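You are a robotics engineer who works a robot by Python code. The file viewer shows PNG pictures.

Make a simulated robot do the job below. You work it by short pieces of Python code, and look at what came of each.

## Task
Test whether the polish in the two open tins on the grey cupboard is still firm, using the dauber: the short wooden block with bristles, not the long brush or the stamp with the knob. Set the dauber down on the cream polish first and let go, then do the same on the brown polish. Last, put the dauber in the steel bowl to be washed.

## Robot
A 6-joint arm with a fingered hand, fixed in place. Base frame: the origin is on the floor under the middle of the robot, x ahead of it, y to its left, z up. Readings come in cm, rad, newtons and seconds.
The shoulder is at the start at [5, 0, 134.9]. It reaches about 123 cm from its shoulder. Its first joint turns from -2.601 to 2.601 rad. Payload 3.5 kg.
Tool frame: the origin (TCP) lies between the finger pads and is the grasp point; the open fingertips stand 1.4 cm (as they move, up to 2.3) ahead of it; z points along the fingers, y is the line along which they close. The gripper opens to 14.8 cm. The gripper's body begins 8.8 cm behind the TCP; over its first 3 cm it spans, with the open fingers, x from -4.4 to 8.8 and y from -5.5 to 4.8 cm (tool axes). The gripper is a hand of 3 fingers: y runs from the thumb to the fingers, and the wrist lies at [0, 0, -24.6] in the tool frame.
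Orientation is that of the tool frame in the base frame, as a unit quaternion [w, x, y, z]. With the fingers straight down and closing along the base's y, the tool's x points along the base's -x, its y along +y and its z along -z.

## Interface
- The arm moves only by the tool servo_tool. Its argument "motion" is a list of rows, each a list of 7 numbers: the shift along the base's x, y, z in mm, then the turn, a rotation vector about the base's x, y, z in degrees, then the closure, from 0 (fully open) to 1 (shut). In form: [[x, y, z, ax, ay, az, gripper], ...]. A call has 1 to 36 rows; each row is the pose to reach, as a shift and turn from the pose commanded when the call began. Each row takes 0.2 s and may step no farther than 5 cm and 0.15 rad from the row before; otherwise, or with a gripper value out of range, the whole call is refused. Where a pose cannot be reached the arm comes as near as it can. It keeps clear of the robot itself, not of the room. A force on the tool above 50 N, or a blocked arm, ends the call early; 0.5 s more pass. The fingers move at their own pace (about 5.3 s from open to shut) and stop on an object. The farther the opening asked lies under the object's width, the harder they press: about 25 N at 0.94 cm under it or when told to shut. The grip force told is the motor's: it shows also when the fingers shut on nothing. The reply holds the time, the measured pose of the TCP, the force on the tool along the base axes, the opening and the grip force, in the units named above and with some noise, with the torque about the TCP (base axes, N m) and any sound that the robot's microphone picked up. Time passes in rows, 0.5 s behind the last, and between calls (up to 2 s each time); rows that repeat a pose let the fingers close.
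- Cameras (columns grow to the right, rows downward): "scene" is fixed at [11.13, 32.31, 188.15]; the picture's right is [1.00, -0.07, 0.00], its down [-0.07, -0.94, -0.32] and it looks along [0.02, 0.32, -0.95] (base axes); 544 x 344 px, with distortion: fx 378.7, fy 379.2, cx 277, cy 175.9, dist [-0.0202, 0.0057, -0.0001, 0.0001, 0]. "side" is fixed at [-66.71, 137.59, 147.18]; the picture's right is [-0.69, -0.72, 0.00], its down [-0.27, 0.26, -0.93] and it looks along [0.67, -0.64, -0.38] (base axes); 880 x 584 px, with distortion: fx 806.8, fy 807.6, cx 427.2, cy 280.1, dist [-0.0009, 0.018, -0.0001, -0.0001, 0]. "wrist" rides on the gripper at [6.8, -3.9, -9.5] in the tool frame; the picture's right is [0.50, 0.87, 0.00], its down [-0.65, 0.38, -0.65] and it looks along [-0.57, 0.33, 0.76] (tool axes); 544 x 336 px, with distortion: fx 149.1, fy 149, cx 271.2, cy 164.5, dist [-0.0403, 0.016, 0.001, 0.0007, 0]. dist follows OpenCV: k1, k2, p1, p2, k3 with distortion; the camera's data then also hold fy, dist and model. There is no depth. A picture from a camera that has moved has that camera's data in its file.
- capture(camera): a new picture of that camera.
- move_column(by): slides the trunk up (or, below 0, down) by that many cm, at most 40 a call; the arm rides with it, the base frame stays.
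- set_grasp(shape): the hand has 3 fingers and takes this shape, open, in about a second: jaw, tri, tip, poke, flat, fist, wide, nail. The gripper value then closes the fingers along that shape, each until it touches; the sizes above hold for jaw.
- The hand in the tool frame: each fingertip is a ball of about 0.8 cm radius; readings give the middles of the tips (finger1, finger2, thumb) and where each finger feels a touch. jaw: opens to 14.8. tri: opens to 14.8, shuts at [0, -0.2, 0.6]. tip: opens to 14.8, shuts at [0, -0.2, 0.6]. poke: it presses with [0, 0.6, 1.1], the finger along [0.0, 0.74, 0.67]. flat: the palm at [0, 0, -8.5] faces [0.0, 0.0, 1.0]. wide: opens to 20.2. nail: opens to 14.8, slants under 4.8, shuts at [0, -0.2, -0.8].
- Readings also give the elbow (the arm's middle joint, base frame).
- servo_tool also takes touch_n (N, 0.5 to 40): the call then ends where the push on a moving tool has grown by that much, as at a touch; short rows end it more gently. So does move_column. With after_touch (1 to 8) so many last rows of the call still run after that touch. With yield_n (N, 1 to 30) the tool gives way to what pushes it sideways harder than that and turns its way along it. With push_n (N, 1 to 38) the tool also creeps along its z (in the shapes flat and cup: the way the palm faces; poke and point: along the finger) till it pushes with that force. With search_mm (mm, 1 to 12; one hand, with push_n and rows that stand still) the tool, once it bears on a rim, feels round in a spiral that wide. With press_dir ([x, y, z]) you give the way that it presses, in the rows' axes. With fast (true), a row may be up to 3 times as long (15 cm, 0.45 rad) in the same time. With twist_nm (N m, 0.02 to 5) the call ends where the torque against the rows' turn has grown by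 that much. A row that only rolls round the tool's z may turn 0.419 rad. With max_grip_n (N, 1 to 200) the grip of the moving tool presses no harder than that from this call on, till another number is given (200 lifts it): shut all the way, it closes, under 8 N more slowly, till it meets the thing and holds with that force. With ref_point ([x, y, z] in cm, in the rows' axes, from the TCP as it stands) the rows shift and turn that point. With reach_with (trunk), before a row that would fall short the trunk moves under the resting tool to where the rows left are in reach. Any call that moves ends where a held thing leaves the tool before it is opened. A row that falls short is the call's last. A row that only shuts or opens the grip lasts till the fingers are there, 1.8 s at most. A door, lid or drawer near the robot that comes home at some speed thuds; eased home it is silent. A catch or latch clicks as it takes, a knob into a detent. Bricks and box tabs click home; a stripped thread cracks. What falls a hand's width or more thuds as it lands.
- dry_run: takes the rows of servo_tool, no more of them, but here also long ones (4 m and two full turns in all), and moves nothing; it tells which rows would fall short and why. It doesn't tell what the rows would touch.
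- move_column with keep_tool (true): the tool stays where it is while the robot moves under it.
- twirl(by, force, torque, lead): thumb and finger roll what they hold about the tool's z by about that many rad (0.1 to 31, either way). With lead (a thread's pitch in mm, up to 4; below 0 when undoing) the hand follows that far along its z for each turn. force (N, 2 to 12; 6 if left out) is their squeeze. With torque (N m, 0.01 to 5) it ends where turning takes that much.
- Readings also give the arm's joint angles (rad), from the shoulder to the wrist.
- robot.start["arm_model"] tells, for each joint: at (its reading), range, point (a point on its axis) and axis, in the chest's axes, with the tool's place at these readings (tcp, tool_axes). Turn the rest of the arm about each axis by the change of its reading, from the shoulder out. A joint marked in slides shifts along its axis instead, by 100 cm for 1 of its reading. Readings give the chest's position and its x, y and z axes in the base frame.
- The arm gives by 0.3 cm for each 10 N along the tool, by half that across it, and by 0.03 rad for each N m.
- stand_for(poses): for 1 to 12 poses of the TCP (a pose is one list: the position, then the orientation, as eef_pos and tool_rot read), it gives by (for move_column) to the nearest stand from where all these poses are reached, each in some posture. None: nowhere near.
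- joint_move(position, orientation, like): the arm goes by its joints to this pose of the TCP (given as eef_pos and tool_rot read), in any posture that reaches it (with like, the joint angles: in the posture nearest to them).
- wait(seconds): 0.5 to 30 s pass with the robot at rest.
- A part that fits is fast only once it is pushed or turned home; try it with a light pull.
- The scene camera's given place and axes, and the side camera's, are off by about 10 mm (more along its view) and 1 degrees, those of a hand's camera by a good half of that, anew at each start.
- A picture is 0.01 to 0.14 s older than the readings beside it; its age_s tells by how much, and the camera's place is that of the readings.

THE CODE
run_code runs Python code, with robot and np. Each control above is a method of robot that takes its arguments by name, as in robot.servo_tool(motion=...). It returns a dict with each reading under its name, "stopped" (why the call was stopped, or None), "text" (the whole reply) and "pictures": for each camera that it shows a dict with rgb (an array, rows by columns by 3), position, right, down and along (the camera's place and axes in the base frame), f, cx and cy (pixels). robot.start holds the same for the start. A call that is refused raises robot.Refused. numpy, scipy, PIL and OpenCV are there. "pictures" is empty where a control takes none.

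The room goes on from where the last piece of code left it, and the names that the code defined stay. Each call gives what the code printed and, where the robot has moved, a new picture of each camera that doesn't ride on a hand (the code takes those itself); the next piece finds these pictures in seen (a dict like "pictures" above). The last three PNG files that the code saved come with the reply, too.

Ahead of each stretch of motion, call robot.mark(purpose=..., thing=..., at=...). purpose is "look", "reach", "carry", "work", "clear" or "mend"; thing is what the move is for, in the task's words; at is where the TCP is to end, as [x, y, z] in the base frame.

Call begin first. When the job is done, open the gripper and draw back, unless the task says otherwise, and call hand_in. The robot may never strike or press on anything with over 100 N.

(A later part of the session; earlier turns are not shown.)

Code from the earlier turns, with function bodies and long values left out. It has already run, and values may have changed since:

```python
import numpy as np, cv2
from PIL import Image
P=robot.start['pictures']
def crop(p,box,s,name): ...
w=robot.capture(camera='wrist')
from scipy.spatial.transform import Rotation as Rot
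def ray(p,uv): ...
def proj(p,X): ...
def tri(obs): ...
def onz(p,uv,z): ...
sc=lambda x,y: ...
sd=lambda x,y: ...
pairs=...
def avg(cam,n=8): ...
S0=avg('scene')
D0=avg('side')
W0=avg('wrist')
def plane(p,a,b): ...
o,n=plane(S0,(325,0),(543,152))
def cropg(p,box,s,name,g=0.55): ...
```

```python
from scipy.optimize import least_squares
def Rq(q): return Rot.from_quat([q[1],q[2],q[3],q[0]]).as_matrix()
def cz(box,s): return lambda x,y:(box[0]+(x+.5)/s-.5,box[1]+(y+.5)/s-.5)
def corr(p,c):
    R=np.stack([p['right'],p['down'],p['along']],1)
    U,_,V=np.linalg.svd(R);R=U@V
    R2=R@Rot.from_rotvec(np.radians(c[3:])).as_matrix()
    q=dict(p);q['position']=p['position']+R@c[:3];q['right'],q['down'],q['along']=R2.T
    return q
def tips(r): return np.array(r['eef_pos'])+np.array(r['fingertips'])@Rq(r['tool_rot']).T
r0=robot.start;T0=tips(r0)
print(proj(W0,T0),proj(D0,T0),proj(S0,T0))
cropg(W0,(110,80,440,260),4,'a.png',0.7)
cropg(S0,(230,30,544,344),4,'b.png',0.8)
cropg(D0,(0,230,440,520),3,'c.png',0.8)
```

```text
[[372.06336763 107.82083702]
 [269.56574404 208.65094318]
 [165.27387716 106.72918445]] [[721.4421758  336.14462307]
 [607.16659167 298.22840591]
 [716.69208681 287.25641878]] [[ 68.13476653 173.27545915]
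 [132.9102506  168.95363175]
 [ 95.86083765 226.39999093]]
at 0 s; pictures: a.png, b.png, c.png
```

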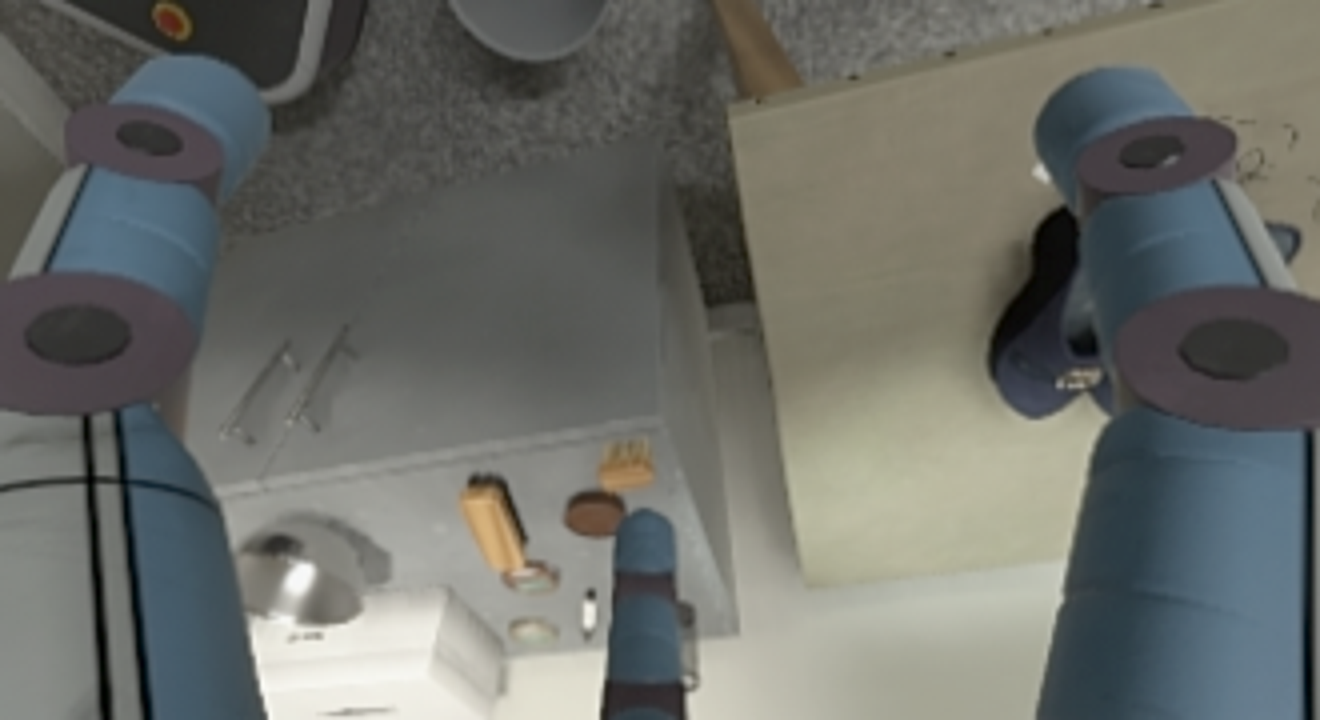

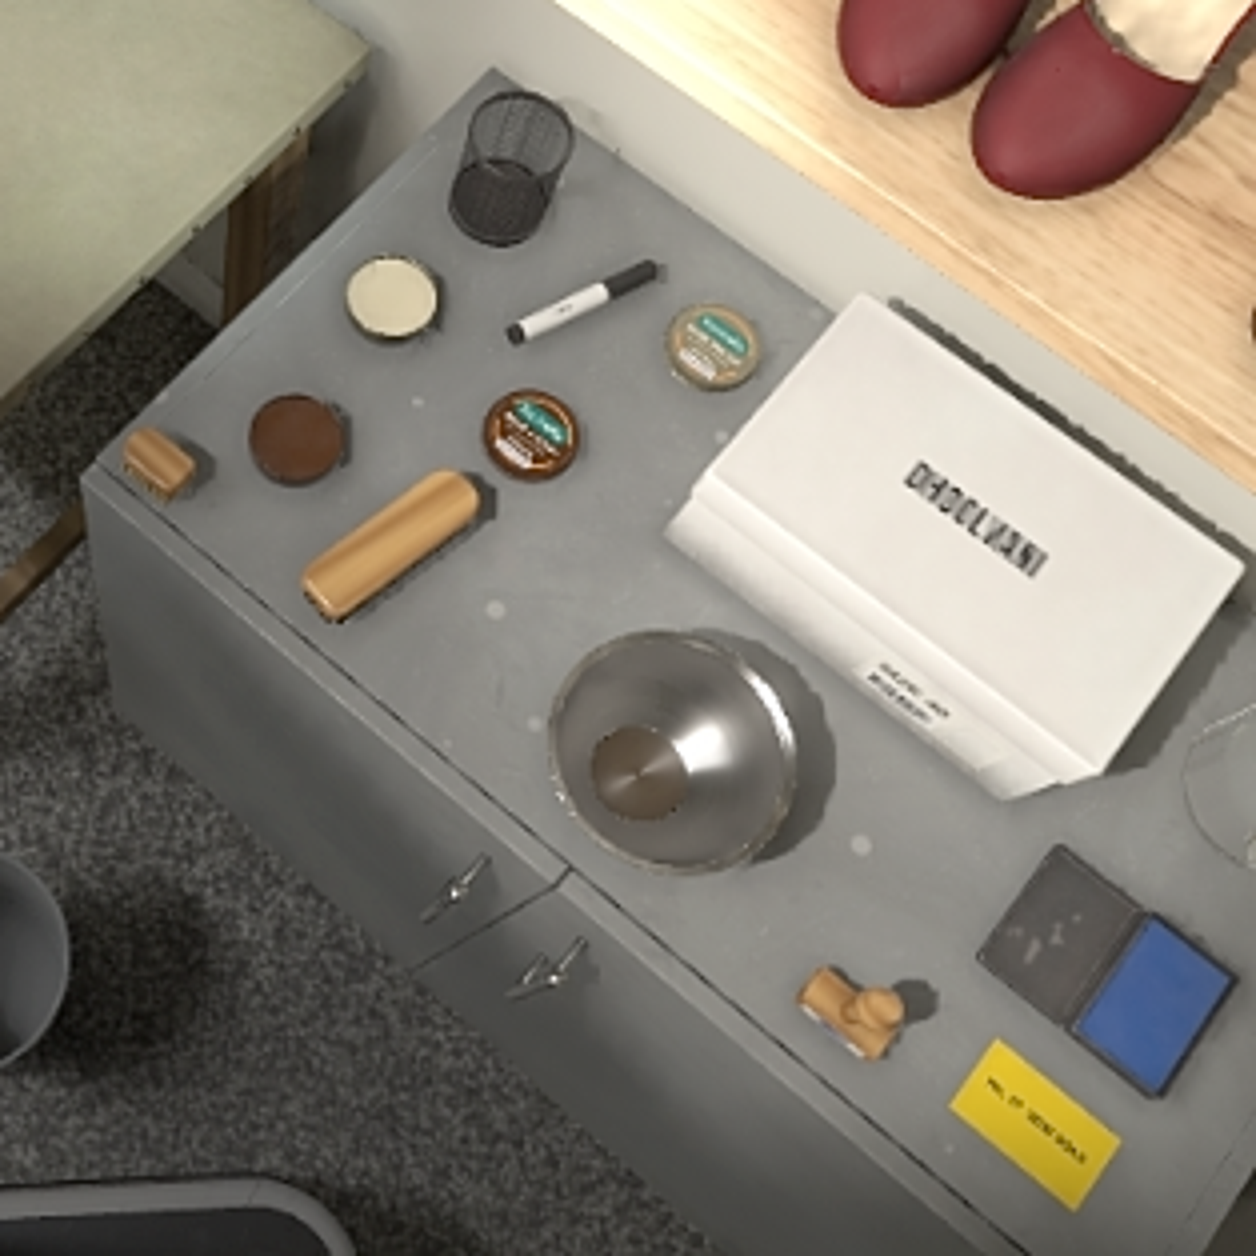

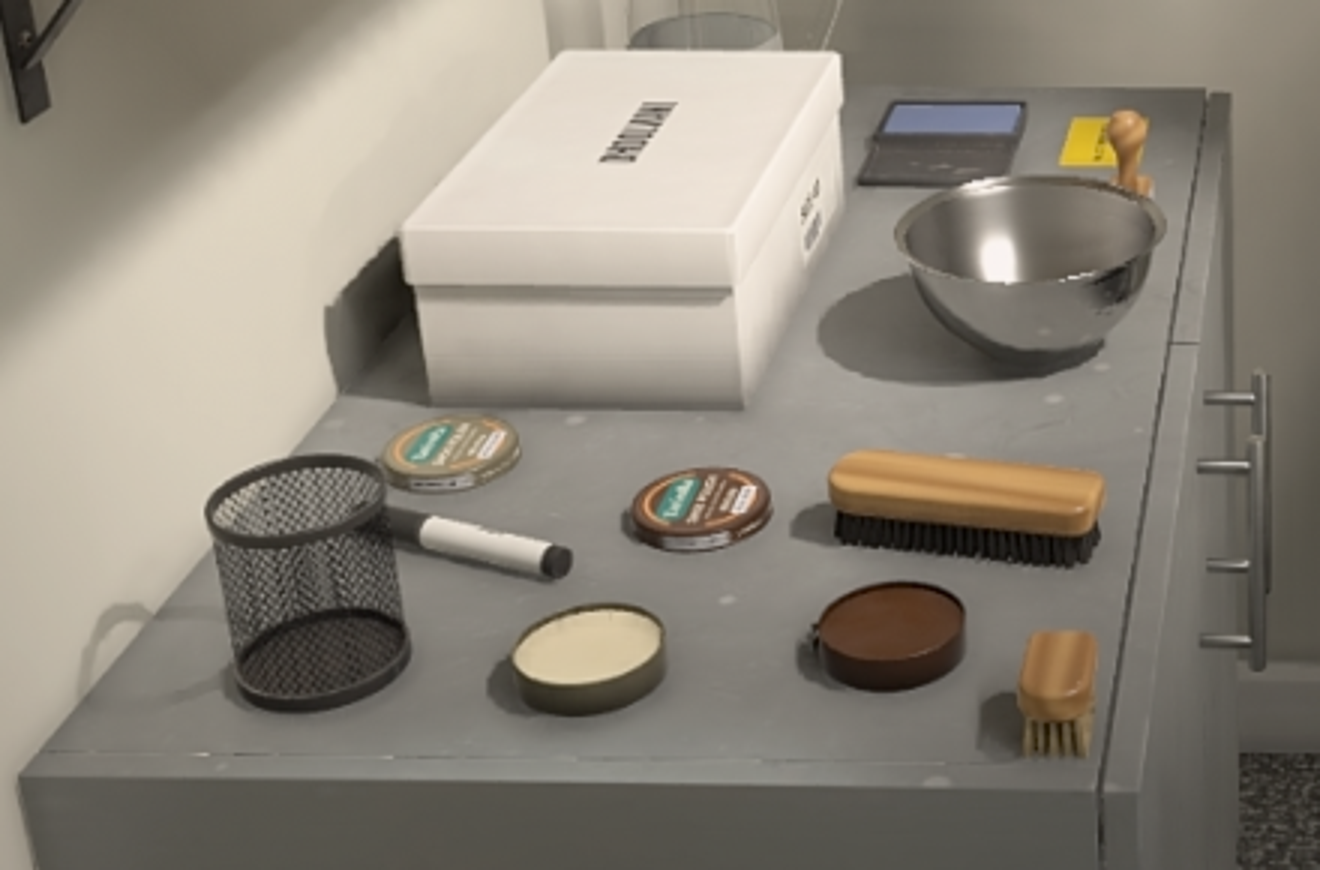

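```python
s4=cz((230,30),4);d3=cz((0,230),3);w4=cz((110,80),4);w10=cz((210,170),10);d7=cz((280,250),7);dh=cz((570,150),4);sh=cz((0,90),4);d5=cz((620,0),5)
OBS=[] # (name or fixed xyz, camname, pic, uv, sigma)
def ob(n,cam,p,uv,s=0.6): OBS.append((n,cam,p,np.array(uv,float),s))
for k,(a,b) in pairs.items():
    if k in('corner2','bowlrim'):continue
    ob(k,'scene',S0,a);ob(k,'side',D0,b)
for k,a,b in[('corner2',s4(493,66),d3(20,776)),('bowlrim',s4(673,752),d7(444,395)),('doorgap',s4(570,868),d7(772,661)),('card1',s4(999,1038),d7(511,246)),('card2',s4(1121,1138),d7(544,133)),
  ('boxA',s4(858,291),d3(401,229)),('boxB',s4(709,468),d3(735,231)),('boxC',s4(1247,567),d3(559,51)),('boxD',s4(1103,773),d3(840,52)),('boxfoot',s4(664,533),d3(744,408)),('knob',s4(879,1008),d7(670,162))]:
    ob(k,'scene',S0,a);ob(k,'side',D0,b)
ob('brown','wrist',W0,w10(490,398));ob('corner','wrist',W0,w10(655,142));ob('corner2','wrist',W0,w10(848,688));ob('lid','wrist',W0,w10(328,552));ob('boxfoot','wrist',W0,w10(122,566));ob('pen','wrist',W0,w10(477,578));ob('spot2','wrist',W0,w10(97,420));ob('dauber top','wrist',W0,w10(567,303));ob('doorgap','wrist',W0,w4(265,490))
KN=[]
def kn(X,cam,p,uv,s): KN.append((np.array(X,float),cam,p,np.array(uv,float),s))
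kn(T0[0],'side',D0,dh(602,808),1.2);kn(T0[1],'side',D0,dh(141,650),1.2);kn([-25.72,58.72,134.87],'side',D0,d5(440,482),1.2)
kn(T0[1],'scene',S0,sh(553,299),1.2);kn([-25.72,58.72,134.87],'scene',S0,sh(125,170),2.5)
kn(T0[1],'wrist',W0,w4(645,532),1.5);kn(T0[0],'wrist',W0,w4(1100,130),5);kn(T0[2],'wrist',W0,w4(205,118),5)
PLANE={'spot1','spot2','spot3','spot4','corner','corner2','doorgap','card1','card2','boxfoot'}
def BA(verbose=True):
    global CAL,PT,ZT
    names=sorted({o[0] for o in OBS});cams=['scene','side','wrist']
    X0=[tri([(o[2],o[3]) for o in OBS if o[0]==n])[0] for n in names]
    x0=np.concatenate([np.zeros(18),[77.3],np.ravel(X0)])
    sig=np.array([.6,.6,1.2,.6,.6,.6]*2+[.35,.35,.6,.35,.35,.35])
    def f(x):
        C={c:x[6*i:6*i+6] for i,c in enumerate(cams)};Xs=dict(zip(names,x[19:].reshape(-1,3)))
        cache={}
        def cp(c,p):
            if id(p) not in cache: cache[id(p)]=corr(p,C[c])
            return cache[id(p)]
        r=[(proj(cp(c,p),Xs[n])[0]-uv)/s for n,c,p,uv,s in OBS]+[(proj(cp(c,p),X)[0]-uv)/s for X,c,p,uv,s in KN]
        r+=[x[:18]/sig,[(Xs[n][2]-x[18])/0.08 for n in names if n in PLANE]]
        return np.concatenate(r)
    s=least_squares(f,x0,loss='soft_l1',f_scale=2);x=s.x
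    CAL={c:x[6*i:6*i+6] for i,c in enumerate(cams)};PT=dict(zip(names,x[19:].reshape(-1,3)));ZT=x[18]
    sd_=np.sqrt(np.diag(np.linalg.inv(s.jac.T@s.jac)))
    if verbose:
        for c in cams:print(c,CAL[c].round(2))
        print('ZT',ZT.round(2),sd_[18].round(2))
        for i,n in enumerate(names):print(n,PT[n].round(2),sd_[19+3*i:22+3*i].round(2))
        r=s.fun[:2*(len(OBS)+len(KN))].reshape(-1,2)
        for o,e in zip(OBS+KN,r):
            if np.linalg.norm(e)>1.8:print('res',o[0],o[1],(e*o[4]).round(1))
BA()
o,n=plane(corr(S0,CAL['scene']),s4(553,0),s4(1255,516))
for uv in[(181.5,154),(310.5,63)]:
    o2,d=ray(corr(D0,CAL['side']),uv);print('shelf',o2+d*((o-o2)@n)/(d@n))
Dc=corr(D0,CAL['side']);d14=cz((320,430),14);zt=PT['dauber top'][2]-0.25
for uv in[(330,175),(280,380),(640,185),(605,385),(490,140),(440,462)]:print(uv,onz(Dc,d14(*uv),zt).round(2))
Sc=corr(S0,CAL['scene']);s14=cz((250,120),14)
for uv in[(255,238),(402,355),(160,330),(310,452),(185,265),(360,410)]:print(uv,onz(Sc,s14(*uv),zt).round(2))
```

```text
scene [-0.42  0.86 -0.1   0.21 -0.29 -0.79]
side [-0.28 -0.92  0.46  0.43  0.36 -0.06]
wrist [-0.22 -0.29  0.64  0.2   0.14 -0.24]
ZT 79.64 0.29
bowlrim [44.67 52.32 87.26] [0.5  0.36 0.29]
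boxA [62.25 84.56 91.36] [0.58 0.41 0.31]
boxB [48.67 70.84 91.5 ] [0.52 0.37 0.29]
boxC [85.02 62.18 91.03] [0.77 0.49 0.36]
boxD [71.03 48.33 91.3 ] [0.69 0.45 0.33]
boxfoot [49.25 70.84 79.66] [0.53 0.36 0.3 ]
brown [21.56 79.64 81.59] [0.36 0.27 0.28]
card1 [66.58 32.61 79.64] [0.71 0.48 0.31]
card2 [73.44 25.64 79.67] [0.78 0.53 0.31]
corner [ 4.79 78.04 79.64] [0.27 0.23 0.29]
corner2 [ 41.29 114.41  79.61] [0.52 0.4  0.31]
cream [30.1  91.51 81.52] [0.43 0.32 0.31]
dauber top [10.82 77.69 83.56] [0.3  0.24 0.26]
doorgap [38.58 46.06 79.58] [0.49 0.36 0.3 ]
knob [55.82 34.9  86.15] [0.62 0.44 0.32]
lid [39.88 79.36 80.66] [0.47 0.33 0.31]
pen [39.78 87.99 80.4 ] [0.47 0.34 0.32]
spot1 [31.62 82.98 79.66] [0.43 0.31 0.3 ]
spot2 [35.62 65.34 79.71] [0.45 0.32 0.3 ]
spot3 [37.44 56.62 79.64] [0.47 0.33 0.3 ]
spot4 [55.02 78.81 79.63] [0.57 0.38 0.3 ]
res boxB scene [-0.7  1.1]
shelf [ 22.0315249   92.79172531 126.20560928]
shelf [ 72.5902978   36.82350104 127.82861133]
(330, 175) [13.56 77.15 83.31]
(280, 380) [11.02 79.79 83.31]
(640, 185) [11.22 74.97 83.31]
(605, 385) [ 8.72 77.51 83.31]
(490, 140) [12.93 75.55 83.31]
(440, 462) [ 8.83 79.52 83.31]
(255, 238) [10.53 80.19 83.31]
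(402, 355) [13.55 77.26 83.31]
(160, 330) [ 8.39 78.14 83.31]
(310, 452) [11.47 75.12 83.31]
(185, 265) [ 8.99 79.63 83.31]
(360, 410) [12.58 76.03 83.31]
at 0 s; pictures: none, as the robot has not moved
```

```python
c3=cz((0,0),3)
for a,b in[(s4(885,85),c3(650,265)),(s4(1020,175),c3(688,243))]:print('toe',tri([(Sc,a),(Dc,b)]))
CMD=np.array([-25.73,58.72,110.3]);G=0.0
def show(r): print(r['stopped'],'|',r['text'])
def glide(xy,yaw=0,g=None,n=None,**kw):
    global CMD,G
    d=np.array([xy[0]-CMD[0],xy[1]-CMD[1],0]);g=G if g is None else g
    n=n or max(3,int(np.ceil(np.linalg.norm(d)/2.4)),int(np.ceil(abs(yaw)/4.5)))
    rows=[]
    for i in range(1,n+1):
        s=(1-np.cos(np.pi*i/n))/2
        rows.append([*map(float,d*10*s),0,0,float(yaw*s),float(G+(g-G)*i/n)])
    r=robot.servo_tool(motion=rows,**kw);CMD=CMD+d;G=g
    return r
robot.mark(purpose='reach',thing='dauber',at=[11.4,77.1,91.3])
r1=glide([11.4,77.1],45.5,0.46,n=15);show(r1)
if not r1['stopped']:
    W1=robot.capture(camera='wrist')['pictures']['wrist'];D1=r1['pictures'].get('side');S1=r1['pictures'].get('scene')
    r2=robot.move_column(by=-19);CMD[2]-=19;show(r2)
    W2=avg('wrist',4);D2=avg('side',4);S2=avg('scene',4)
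    cropg(W1,(0,0,544,336),2,'a.png',0.8);cropg(W2,(0,0,544,336),3,'b.png',0.8)
```

```text
toe (array([ 45.30165756,  74.2112195 , 129.49650897]), [np.float64(0.004674094218456938), np.float64(0.00467409421844637)])
toe (array([ 50.36161156,  68.9951657 , 129.58826213]), [np.float64(0.015110356278038254), np.float64(0.015110356278036472)])
None | time_s: 3.6
eef_pos: [11.27, 77.19, 110.32]
tool_rot: [-0.001, -0.387, 0.922, 0.0]
force: [-0.4, -0.3, -0.2]
torque: [0.03, 0.03, -0.02]
width: 7.51
grip_force: 0.1
shape: jaw
fingertips: [[3.84, 2.2, 0.62], [-3.85, 2.21, 0.61], [-0.01, -4.74, 0.65]]
joint angles: [-1.489, 0.0, 0.178, 0.155, 0.002, -1.573, -0.88]
elbow: [10.64, 67.3, 135.0]
joints allow a turn about the tool's z of: [3.84, -2.094]
trunk travel left (down, up): [-86.4, 10.6]
chest position: [0.01, 0.01, 134.87]
chest axes: [[1.0, 0.0, 0.0], [0.0, 1.0, -0.0002], [0.0, 0.0002, 1.0]]
None | time_s: 6.2
eef_pos: [11.44, 77.21, 91.4]
tool_rot: [-0.001, -0.387, 0.922, 0.0]
force: [0.0, -0.8, 0.1]
torque: [0.01, -0.02, 0.03]
width: 7.95
grip_force: 0.1
shape: jaw
fingertips: [[4.11, 2.41, 0.58], [-4.08, 2.4, 0.61], [0.08, -4.82, 0.68]]
joint angles: [-1.487, 0.0, 0.178, 0.155, 0.002, -1.571, -0.88]
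elbow: [10.39, 67.13, 115.94]
trunk travel left (down, up): [-67.4, 29.6]
chest position: [0.15, 0.01, 115.91]
chest axes: [[1.0, 0.0, 0.0001], [0.0, 1.0, -0.0002], [-0.0001, 0.0002, 1.0]]
at 6 s; pictures: scene, side, a.png, b.png
```

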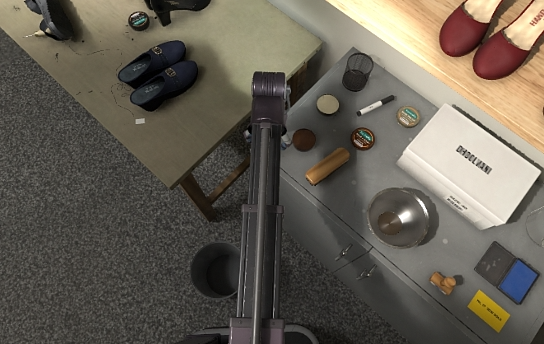

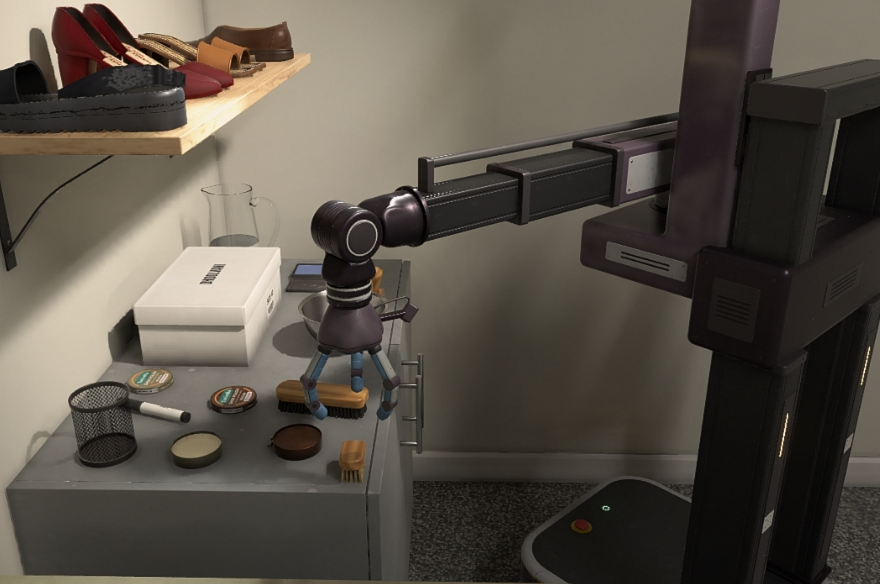

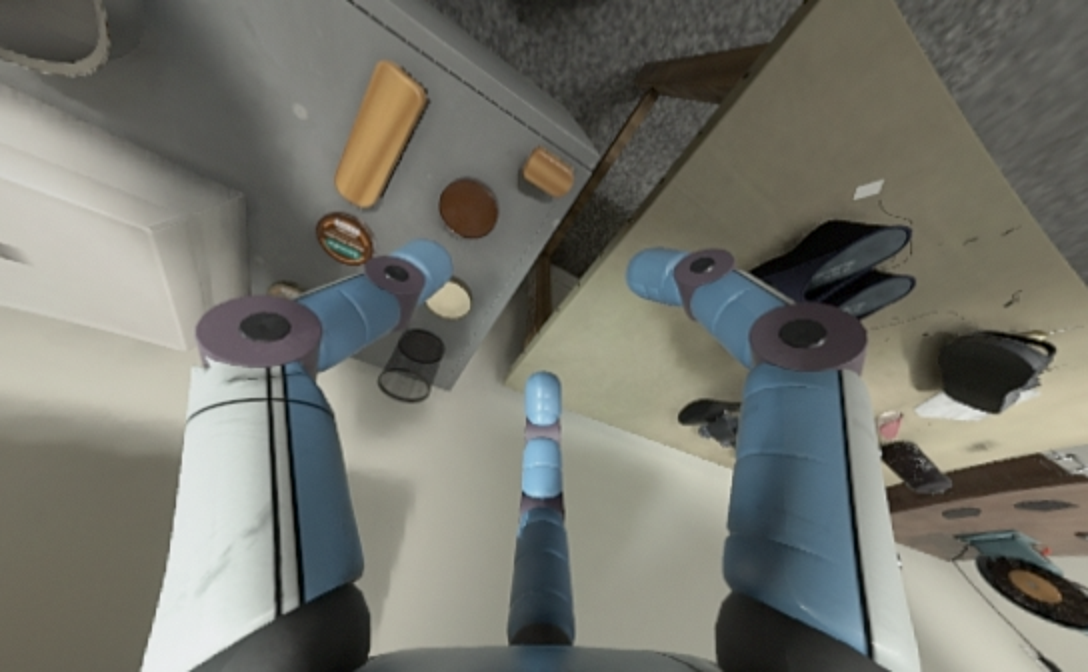

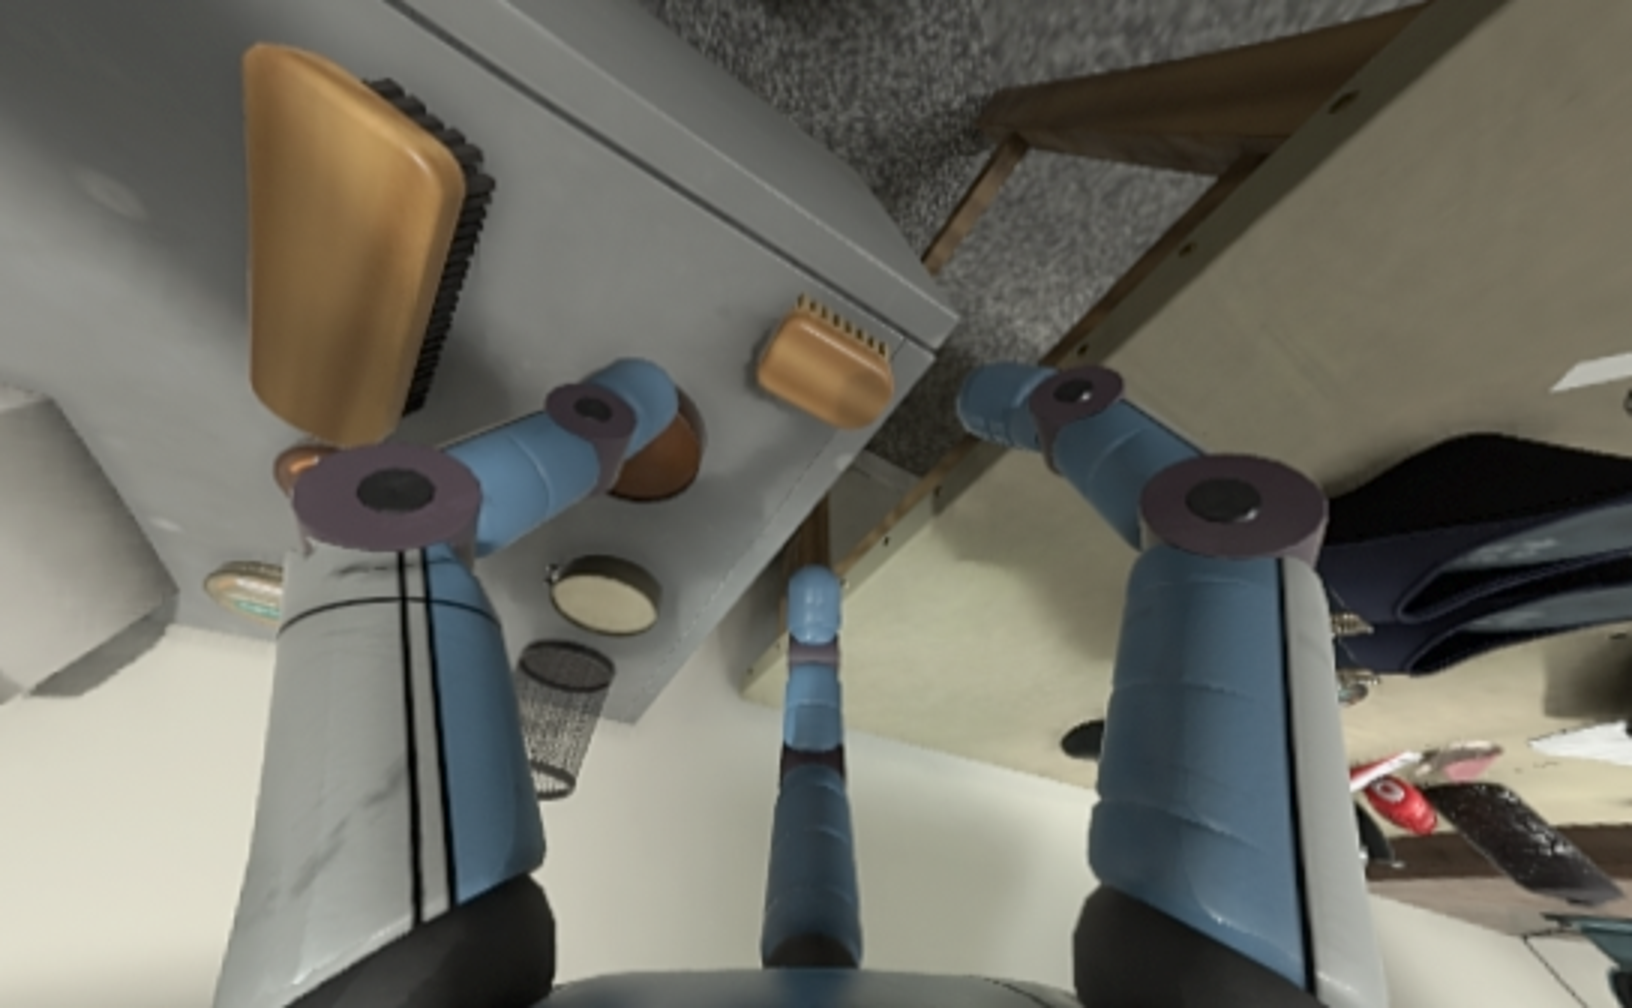

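```python
cropg(D2,(290,360,420,495),8,'a.png',0.8)
cropg(W2,(170,70,370,250),6,'b.png',0.8)
cropg(W1,(100,20,320,210),6,'c.png',0.8)
T2=tips(r2);print(T2)
print((proj(corr(D2,CAL['side']),T2)-[290,360]+.5)*8)
print((proj(corr(W2,CAL['wrist']),T2)-[170,70]+.5)*6)
print(W1['position'],W2['position'])
```

```text
[[ 6.84012488 75.96411966 90.82944672]
 [12.58361605 81.80255901 90.78433447]
 [14.82290182 73.77635901 90.71641768]]
[[715.75913023 413.60435844]
 [232.92445211 411.85935362]
 [518.05893967 207.57149022]]
[[973.78463999 399.0649429 ]
 [620.63243739 763.37461737]
 [277.67168596 381.20035167]]
[  9.36  69.57 119.86] [  9.48  69.6  100.85]
at 6 s; pictures: a.png, b.png, c.png
```

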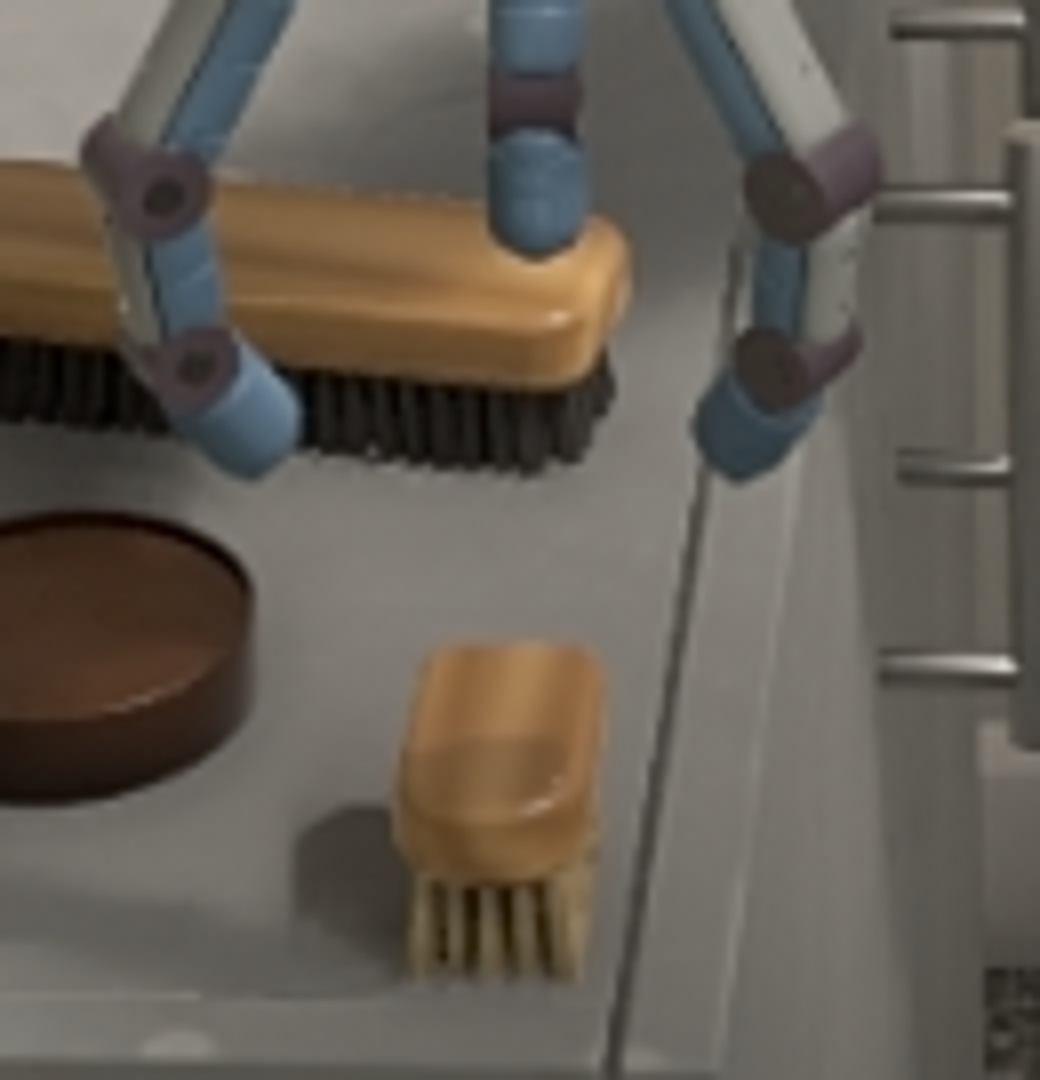

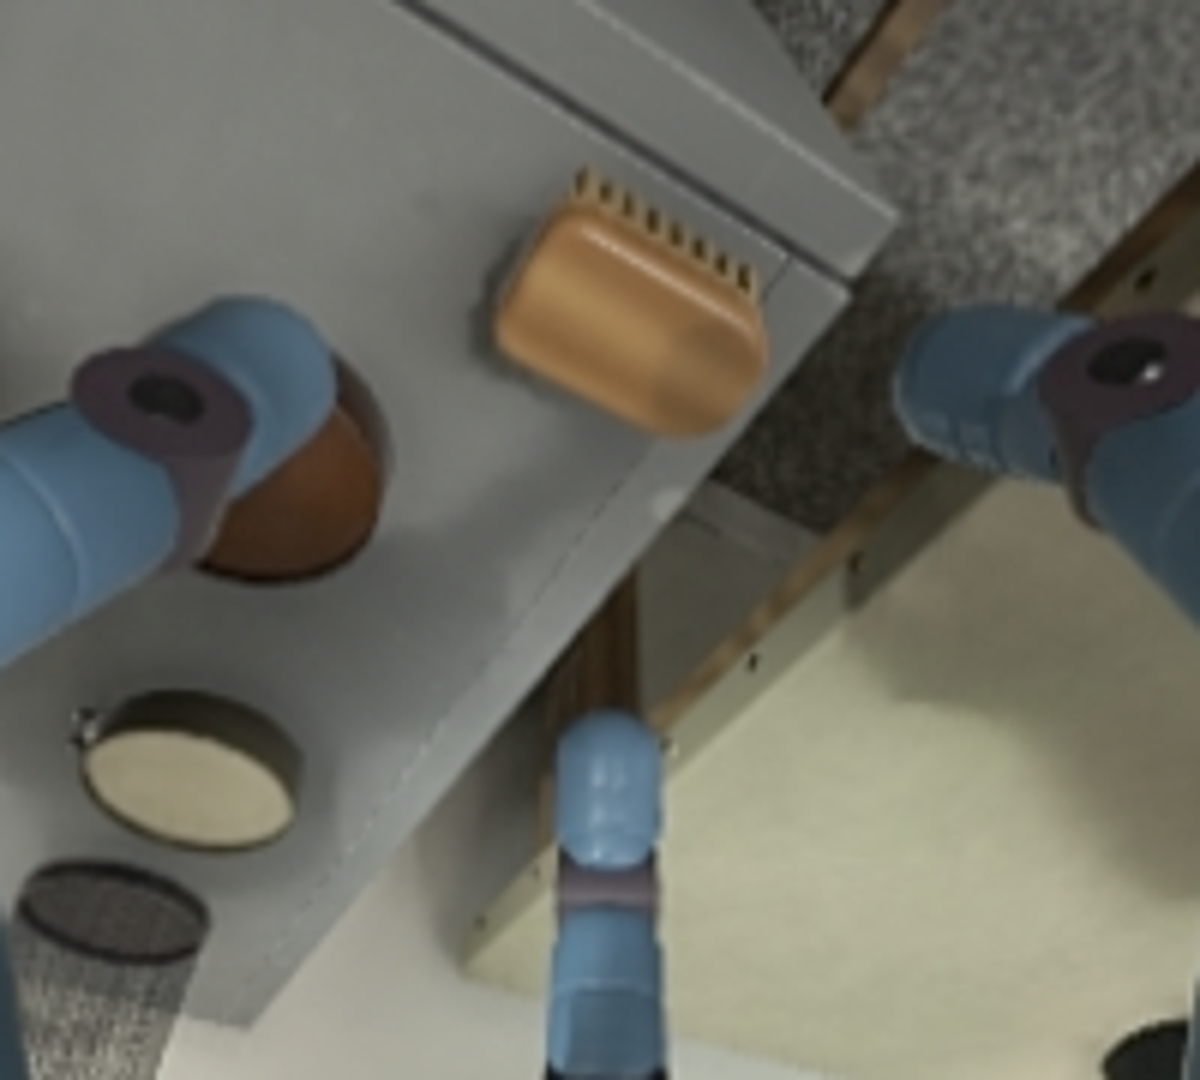

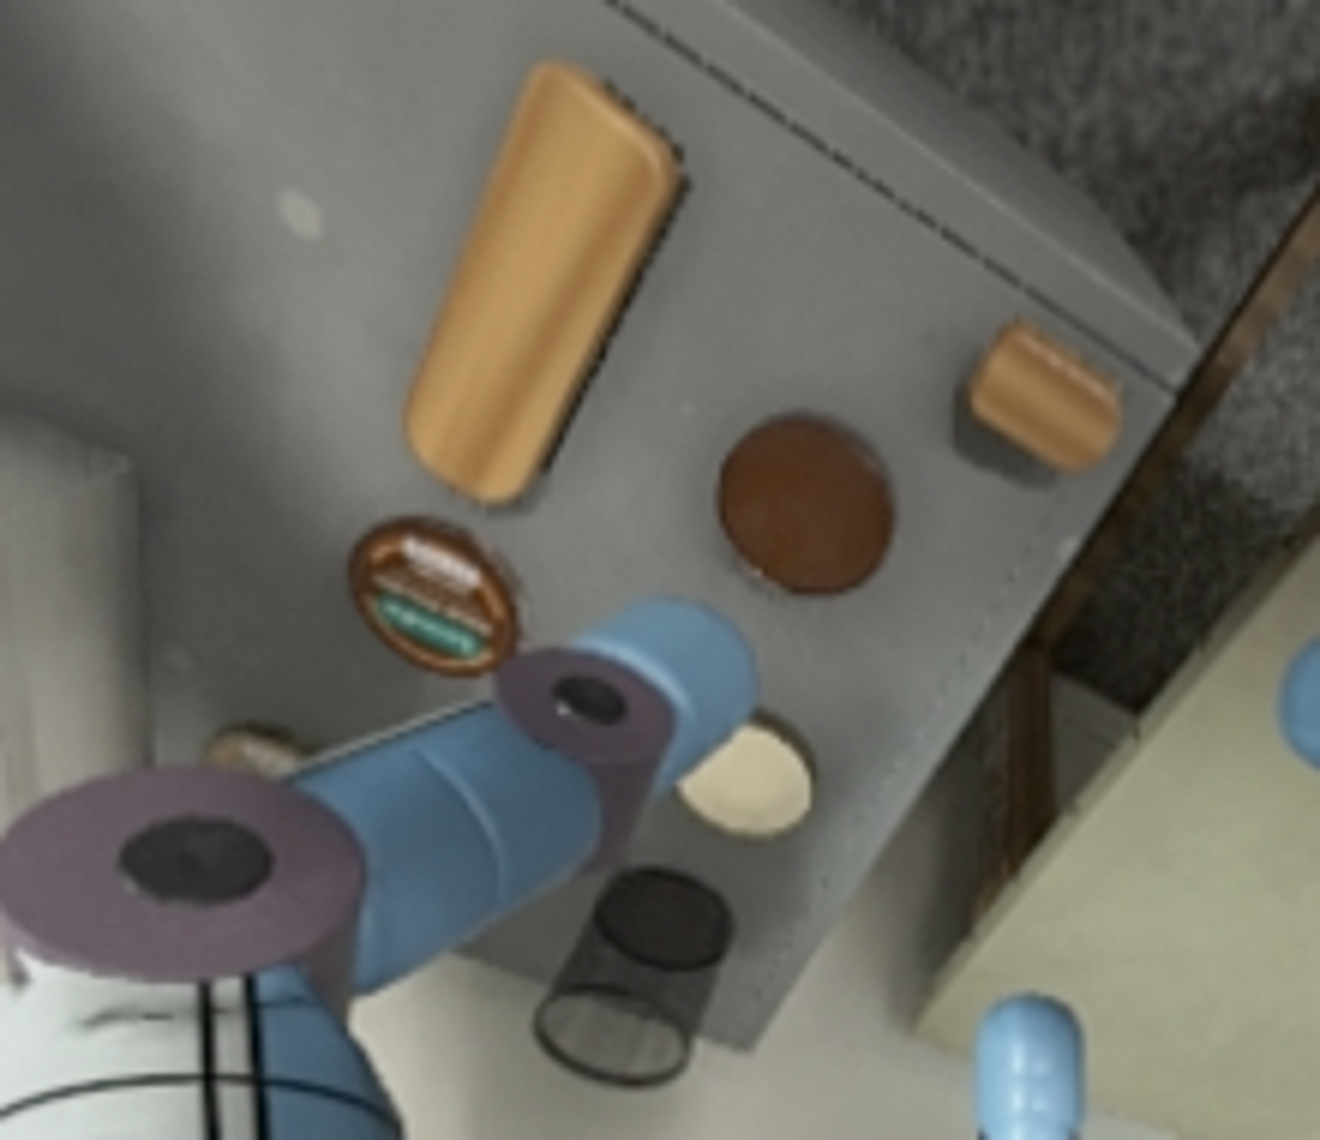

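```python
a8=cz((290,360),8);b6=cz((170,70),6);c6=cz((100,20),6);w3=cz((0,0),3);w2_=cz((0,0),2)
for X,uv in zip(T2,[(746,425),(250,423),(536,208)]):kn(X,'side',D2,a8(*uv),0.8)
for X,uv in zip(T2,[(972,382),(609,760),(258,372)]):kn(X,'wrist',W2,b6(*uv),1.5)
for n,uv in[('corner',b6(899,215)),('corner2',b6(250,1030)),('cream',b6(186,789)),('dauber top',b6(628,326)),('spot5',b6(668,503)),('spot2',w3(112,194)),('spot4',w3(165,524)),('boxfoot',w3(50,398)),('corner3',b6(852,295))]:ob(n,'wrist',W2,uv,1.0)
for n,uv in[('corner',c6(1200,358)),('corner2',c6(750,1052)),('brown',c6(806,507)),('cream',c6(745,778)),('dauber top',c6(1046,400)),('spot5',c6(1067,545)),('spot2',c6(300,214)),('boxfoot',c6(134,460)),('lid',c6(435,598)),('boxB',w2_(150,230)),('corner3',c6(1177,400))]:ob(n,'wrist',W1,uv,0.9)
ob('spot5','side',D2,a8(178,1045));ob('spot5','scene',S0,s14(287,132));ob('corner3','side',D2,a8(603,1070));ob('corner3','scene',S0,s14(55,348))
PLANE|={'spot5','corner3'}
BA()
R2=Rq(r2['tool_rot']);E=np.array(r2['eef_pos'])
Wc=corr(W2,CAL['wrist']);Dc=corr(D2,CAL['side']);zt=PT['dauber top'][2]-0.3
print('dauber top in tool',(PT['dauber top']-E)@R2)
for uv in[(515,357),(640,427),(505,297),(550,225),(762,375),(730,420),(690,438),(600,222),(735,305)]:print(uv,((onz(Wc,b6(*uv),zt)-E)@R2).round(2))
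for uv in[(585,165),(760,266)]:print('foot',uv,((onz(Wc,b6(*uv),ZT)-E)@R2).round(2))
for uv in[(425,665),(400,770),(606,670),(590,780),(520,640),(490,822)]:print(uv,((onz(Dc,a8(*uv),zt)-E)@R2).round(2))
for uv in[(410,980),(582,980)]:print('foot',uv,((onz(Dc,a8(*uv),ZT)-E)@R2).round(2))
for z in(81.5,82,82.5):print(z,((onz(Dc,a8(490,882),z)-E)@R2).round(2))
```

```text
scene [-0.54  0.72 -0.3   0.28 -0.07 -1.08]
side [ 0.14 -0.88  0.19  0.51  0.02  0.06]
wrist [-0.07 -0.24  0.71  0.01 -0.02 -0.53]
ZT 79.83 0.1
bowlrim [45.11 52.65 87.44] [0.26 0.19 0.18]
boxA [62.59 85.03 91.67] [0.27 0.2  0.18]
boxB [48.94 71.31 91.78] [0.26 0.16 0.17]
boxC [85.55 62.7  91.38] [0.36 0.26 0.22]
boxD [71.56 48.75 91.57] [0.34 0.24 0.21]
boxfoot [49.62 71.29 79.85] [0.22 0.15 0.12]
brown [21.85 79.9  81.69] [0.16 0.12 0.15]
card1 [67.23 32.98 79.82] [0.35 0.25 0.13]
card2 [74.16 26.01 79.85] [0.4  0.27 0.13]
corner [ 5.02 78.28 79.77] [0.1  0.09 0.11]
corner2 [ 41.56 114.86  79.79] [0.2  0.15 0.13]
corner3 [ 6.2  79.77 79.82] [0.1  0.1  0.11]
cream [30.43 91.82 81.63] [0.17 0.12 0.15]
dauber top [11.19 77.78 83.51] [0.11 0.09 0.12]
doorgap [39.06 46.35 79.76] [0.25 0.19 0.13]
knob [56.37 35.23 86.33] [0.32 0.23 0.21]
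lid [40.26 79.68 80.8 ] [0.21 0.15 0.17]
pen [40.12 88.37 80.59] [0.22 0.15 0.18]
spot1 [31.92 83.33 79.84] [0.19 0.14 0.12]
spot2 [35.96 65.81 79.9 ] [0.18 0.13 0.12]
spot3 [37.85 56.94 79.82] [0.22 0.17 0.12]
spot4 [55.53 79.19 79.83] [0.23 0.16 0.12]
spot5 [11.72 84.67 79.86] [0.11 0.1  0.11]
res spot2 side [-0.5  1.1]
res doorgap side [ 0.5 -1.1]
res boxB scene [-1.   0.8]
res [ 6.84012488 75.96411966 90.82944672] side [-1.7 -0.9]
dauber top in tool [-0.25163605  0.57207334  7.89109284]
(515, 357) [-2.11 -1.17  8.19]
(640, 427) [-2.23  1.97  8.19]
(505, 297) [-1.03 -1.93  8.19]
(550, 225) [ 0.69 -1.83  8.19]
(762, 375) [0.18 3.51 8.19]
(730, 420) [-1.07  3.57  8.19]
(690, 438) [-1.9   3.08  8.19]
(600, 222) [ 1.22 -1.05  8.19]
(735, 305) [1.16 2.11 8.19]
foot (585, 165) [ 1.07 -1.39 11.58]
foot (760, 266) [ 1.17  3.23 11.58]
(425, 665) [-1.89 -1.7   8.19]
(400, 770) [-1.96  1.61  8.19]
(606, 670) [ 1.38 -1.58  8.19]
(590, 780) [1.4  1.87 8.2 ]
(520, 640) [-0.26 -2.54  8.19]
(490, 822) [-0.22  3.16  8.19]
foot (410, 980) [-1.77  3.01 11.57]
foot (582, 980) [ 1.25  2.97 11.58]
81.5 [-0.36  2.47  9.9 ]
82 [-0.27  3.19  9.4 ]
82.5 [-0.17  3.91  8.9 ]
at 6 s; pictures: none, as the robot has not moved
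```

```python
robot.mark(purpose='reach',thing='dauber',at=[11.6,77.35,83.3])
r3=robot.move_column(by=-8.05);CMD[2]-=8.05;show(r3)
W3=avg('wrist',4);D3=avg('side',4)
cropg(D3,(290,370,420,505),8,'a.png',0.8)
cropg(W3,(170,70,370,250),6,'b.png',0.8)
print(W3['position'])
```

```text
None | time_s: 7.7
eef_pos: [11.47, 77.06, 83.2]
tool_rot: [-0.001, -0.387, 0.922, 0.0]
force: [0.2, 0.1, -0.2]
torque: [0.02, -0.04, 0.05]
width: 7.98
grip_force: 0.0
shape: jaw
fingertips: [[4.11, 2.41, 0.58], [-4.08, 2.4, 0.61], [0.08, -4.82, 0.68]]
joint angles: [-1.489, 0.0, 0.178, 0.155, 0.002, -1.571, -0.88]
elbow: [10.42, 67.19, 107.79]
trunk travel left (down, up): [-59.4, 37.6]
chest position: [-0.05, -0.06, 107.8]
chest axes: [[1.0, 0.0, 0.0], [0.0, 1.0, -0.0001], [0.0, 0.0001, 1.0]]
[ 9.53 69.55 92.74]
at 8 s; pictures: scene, side, a.png, b.png
```

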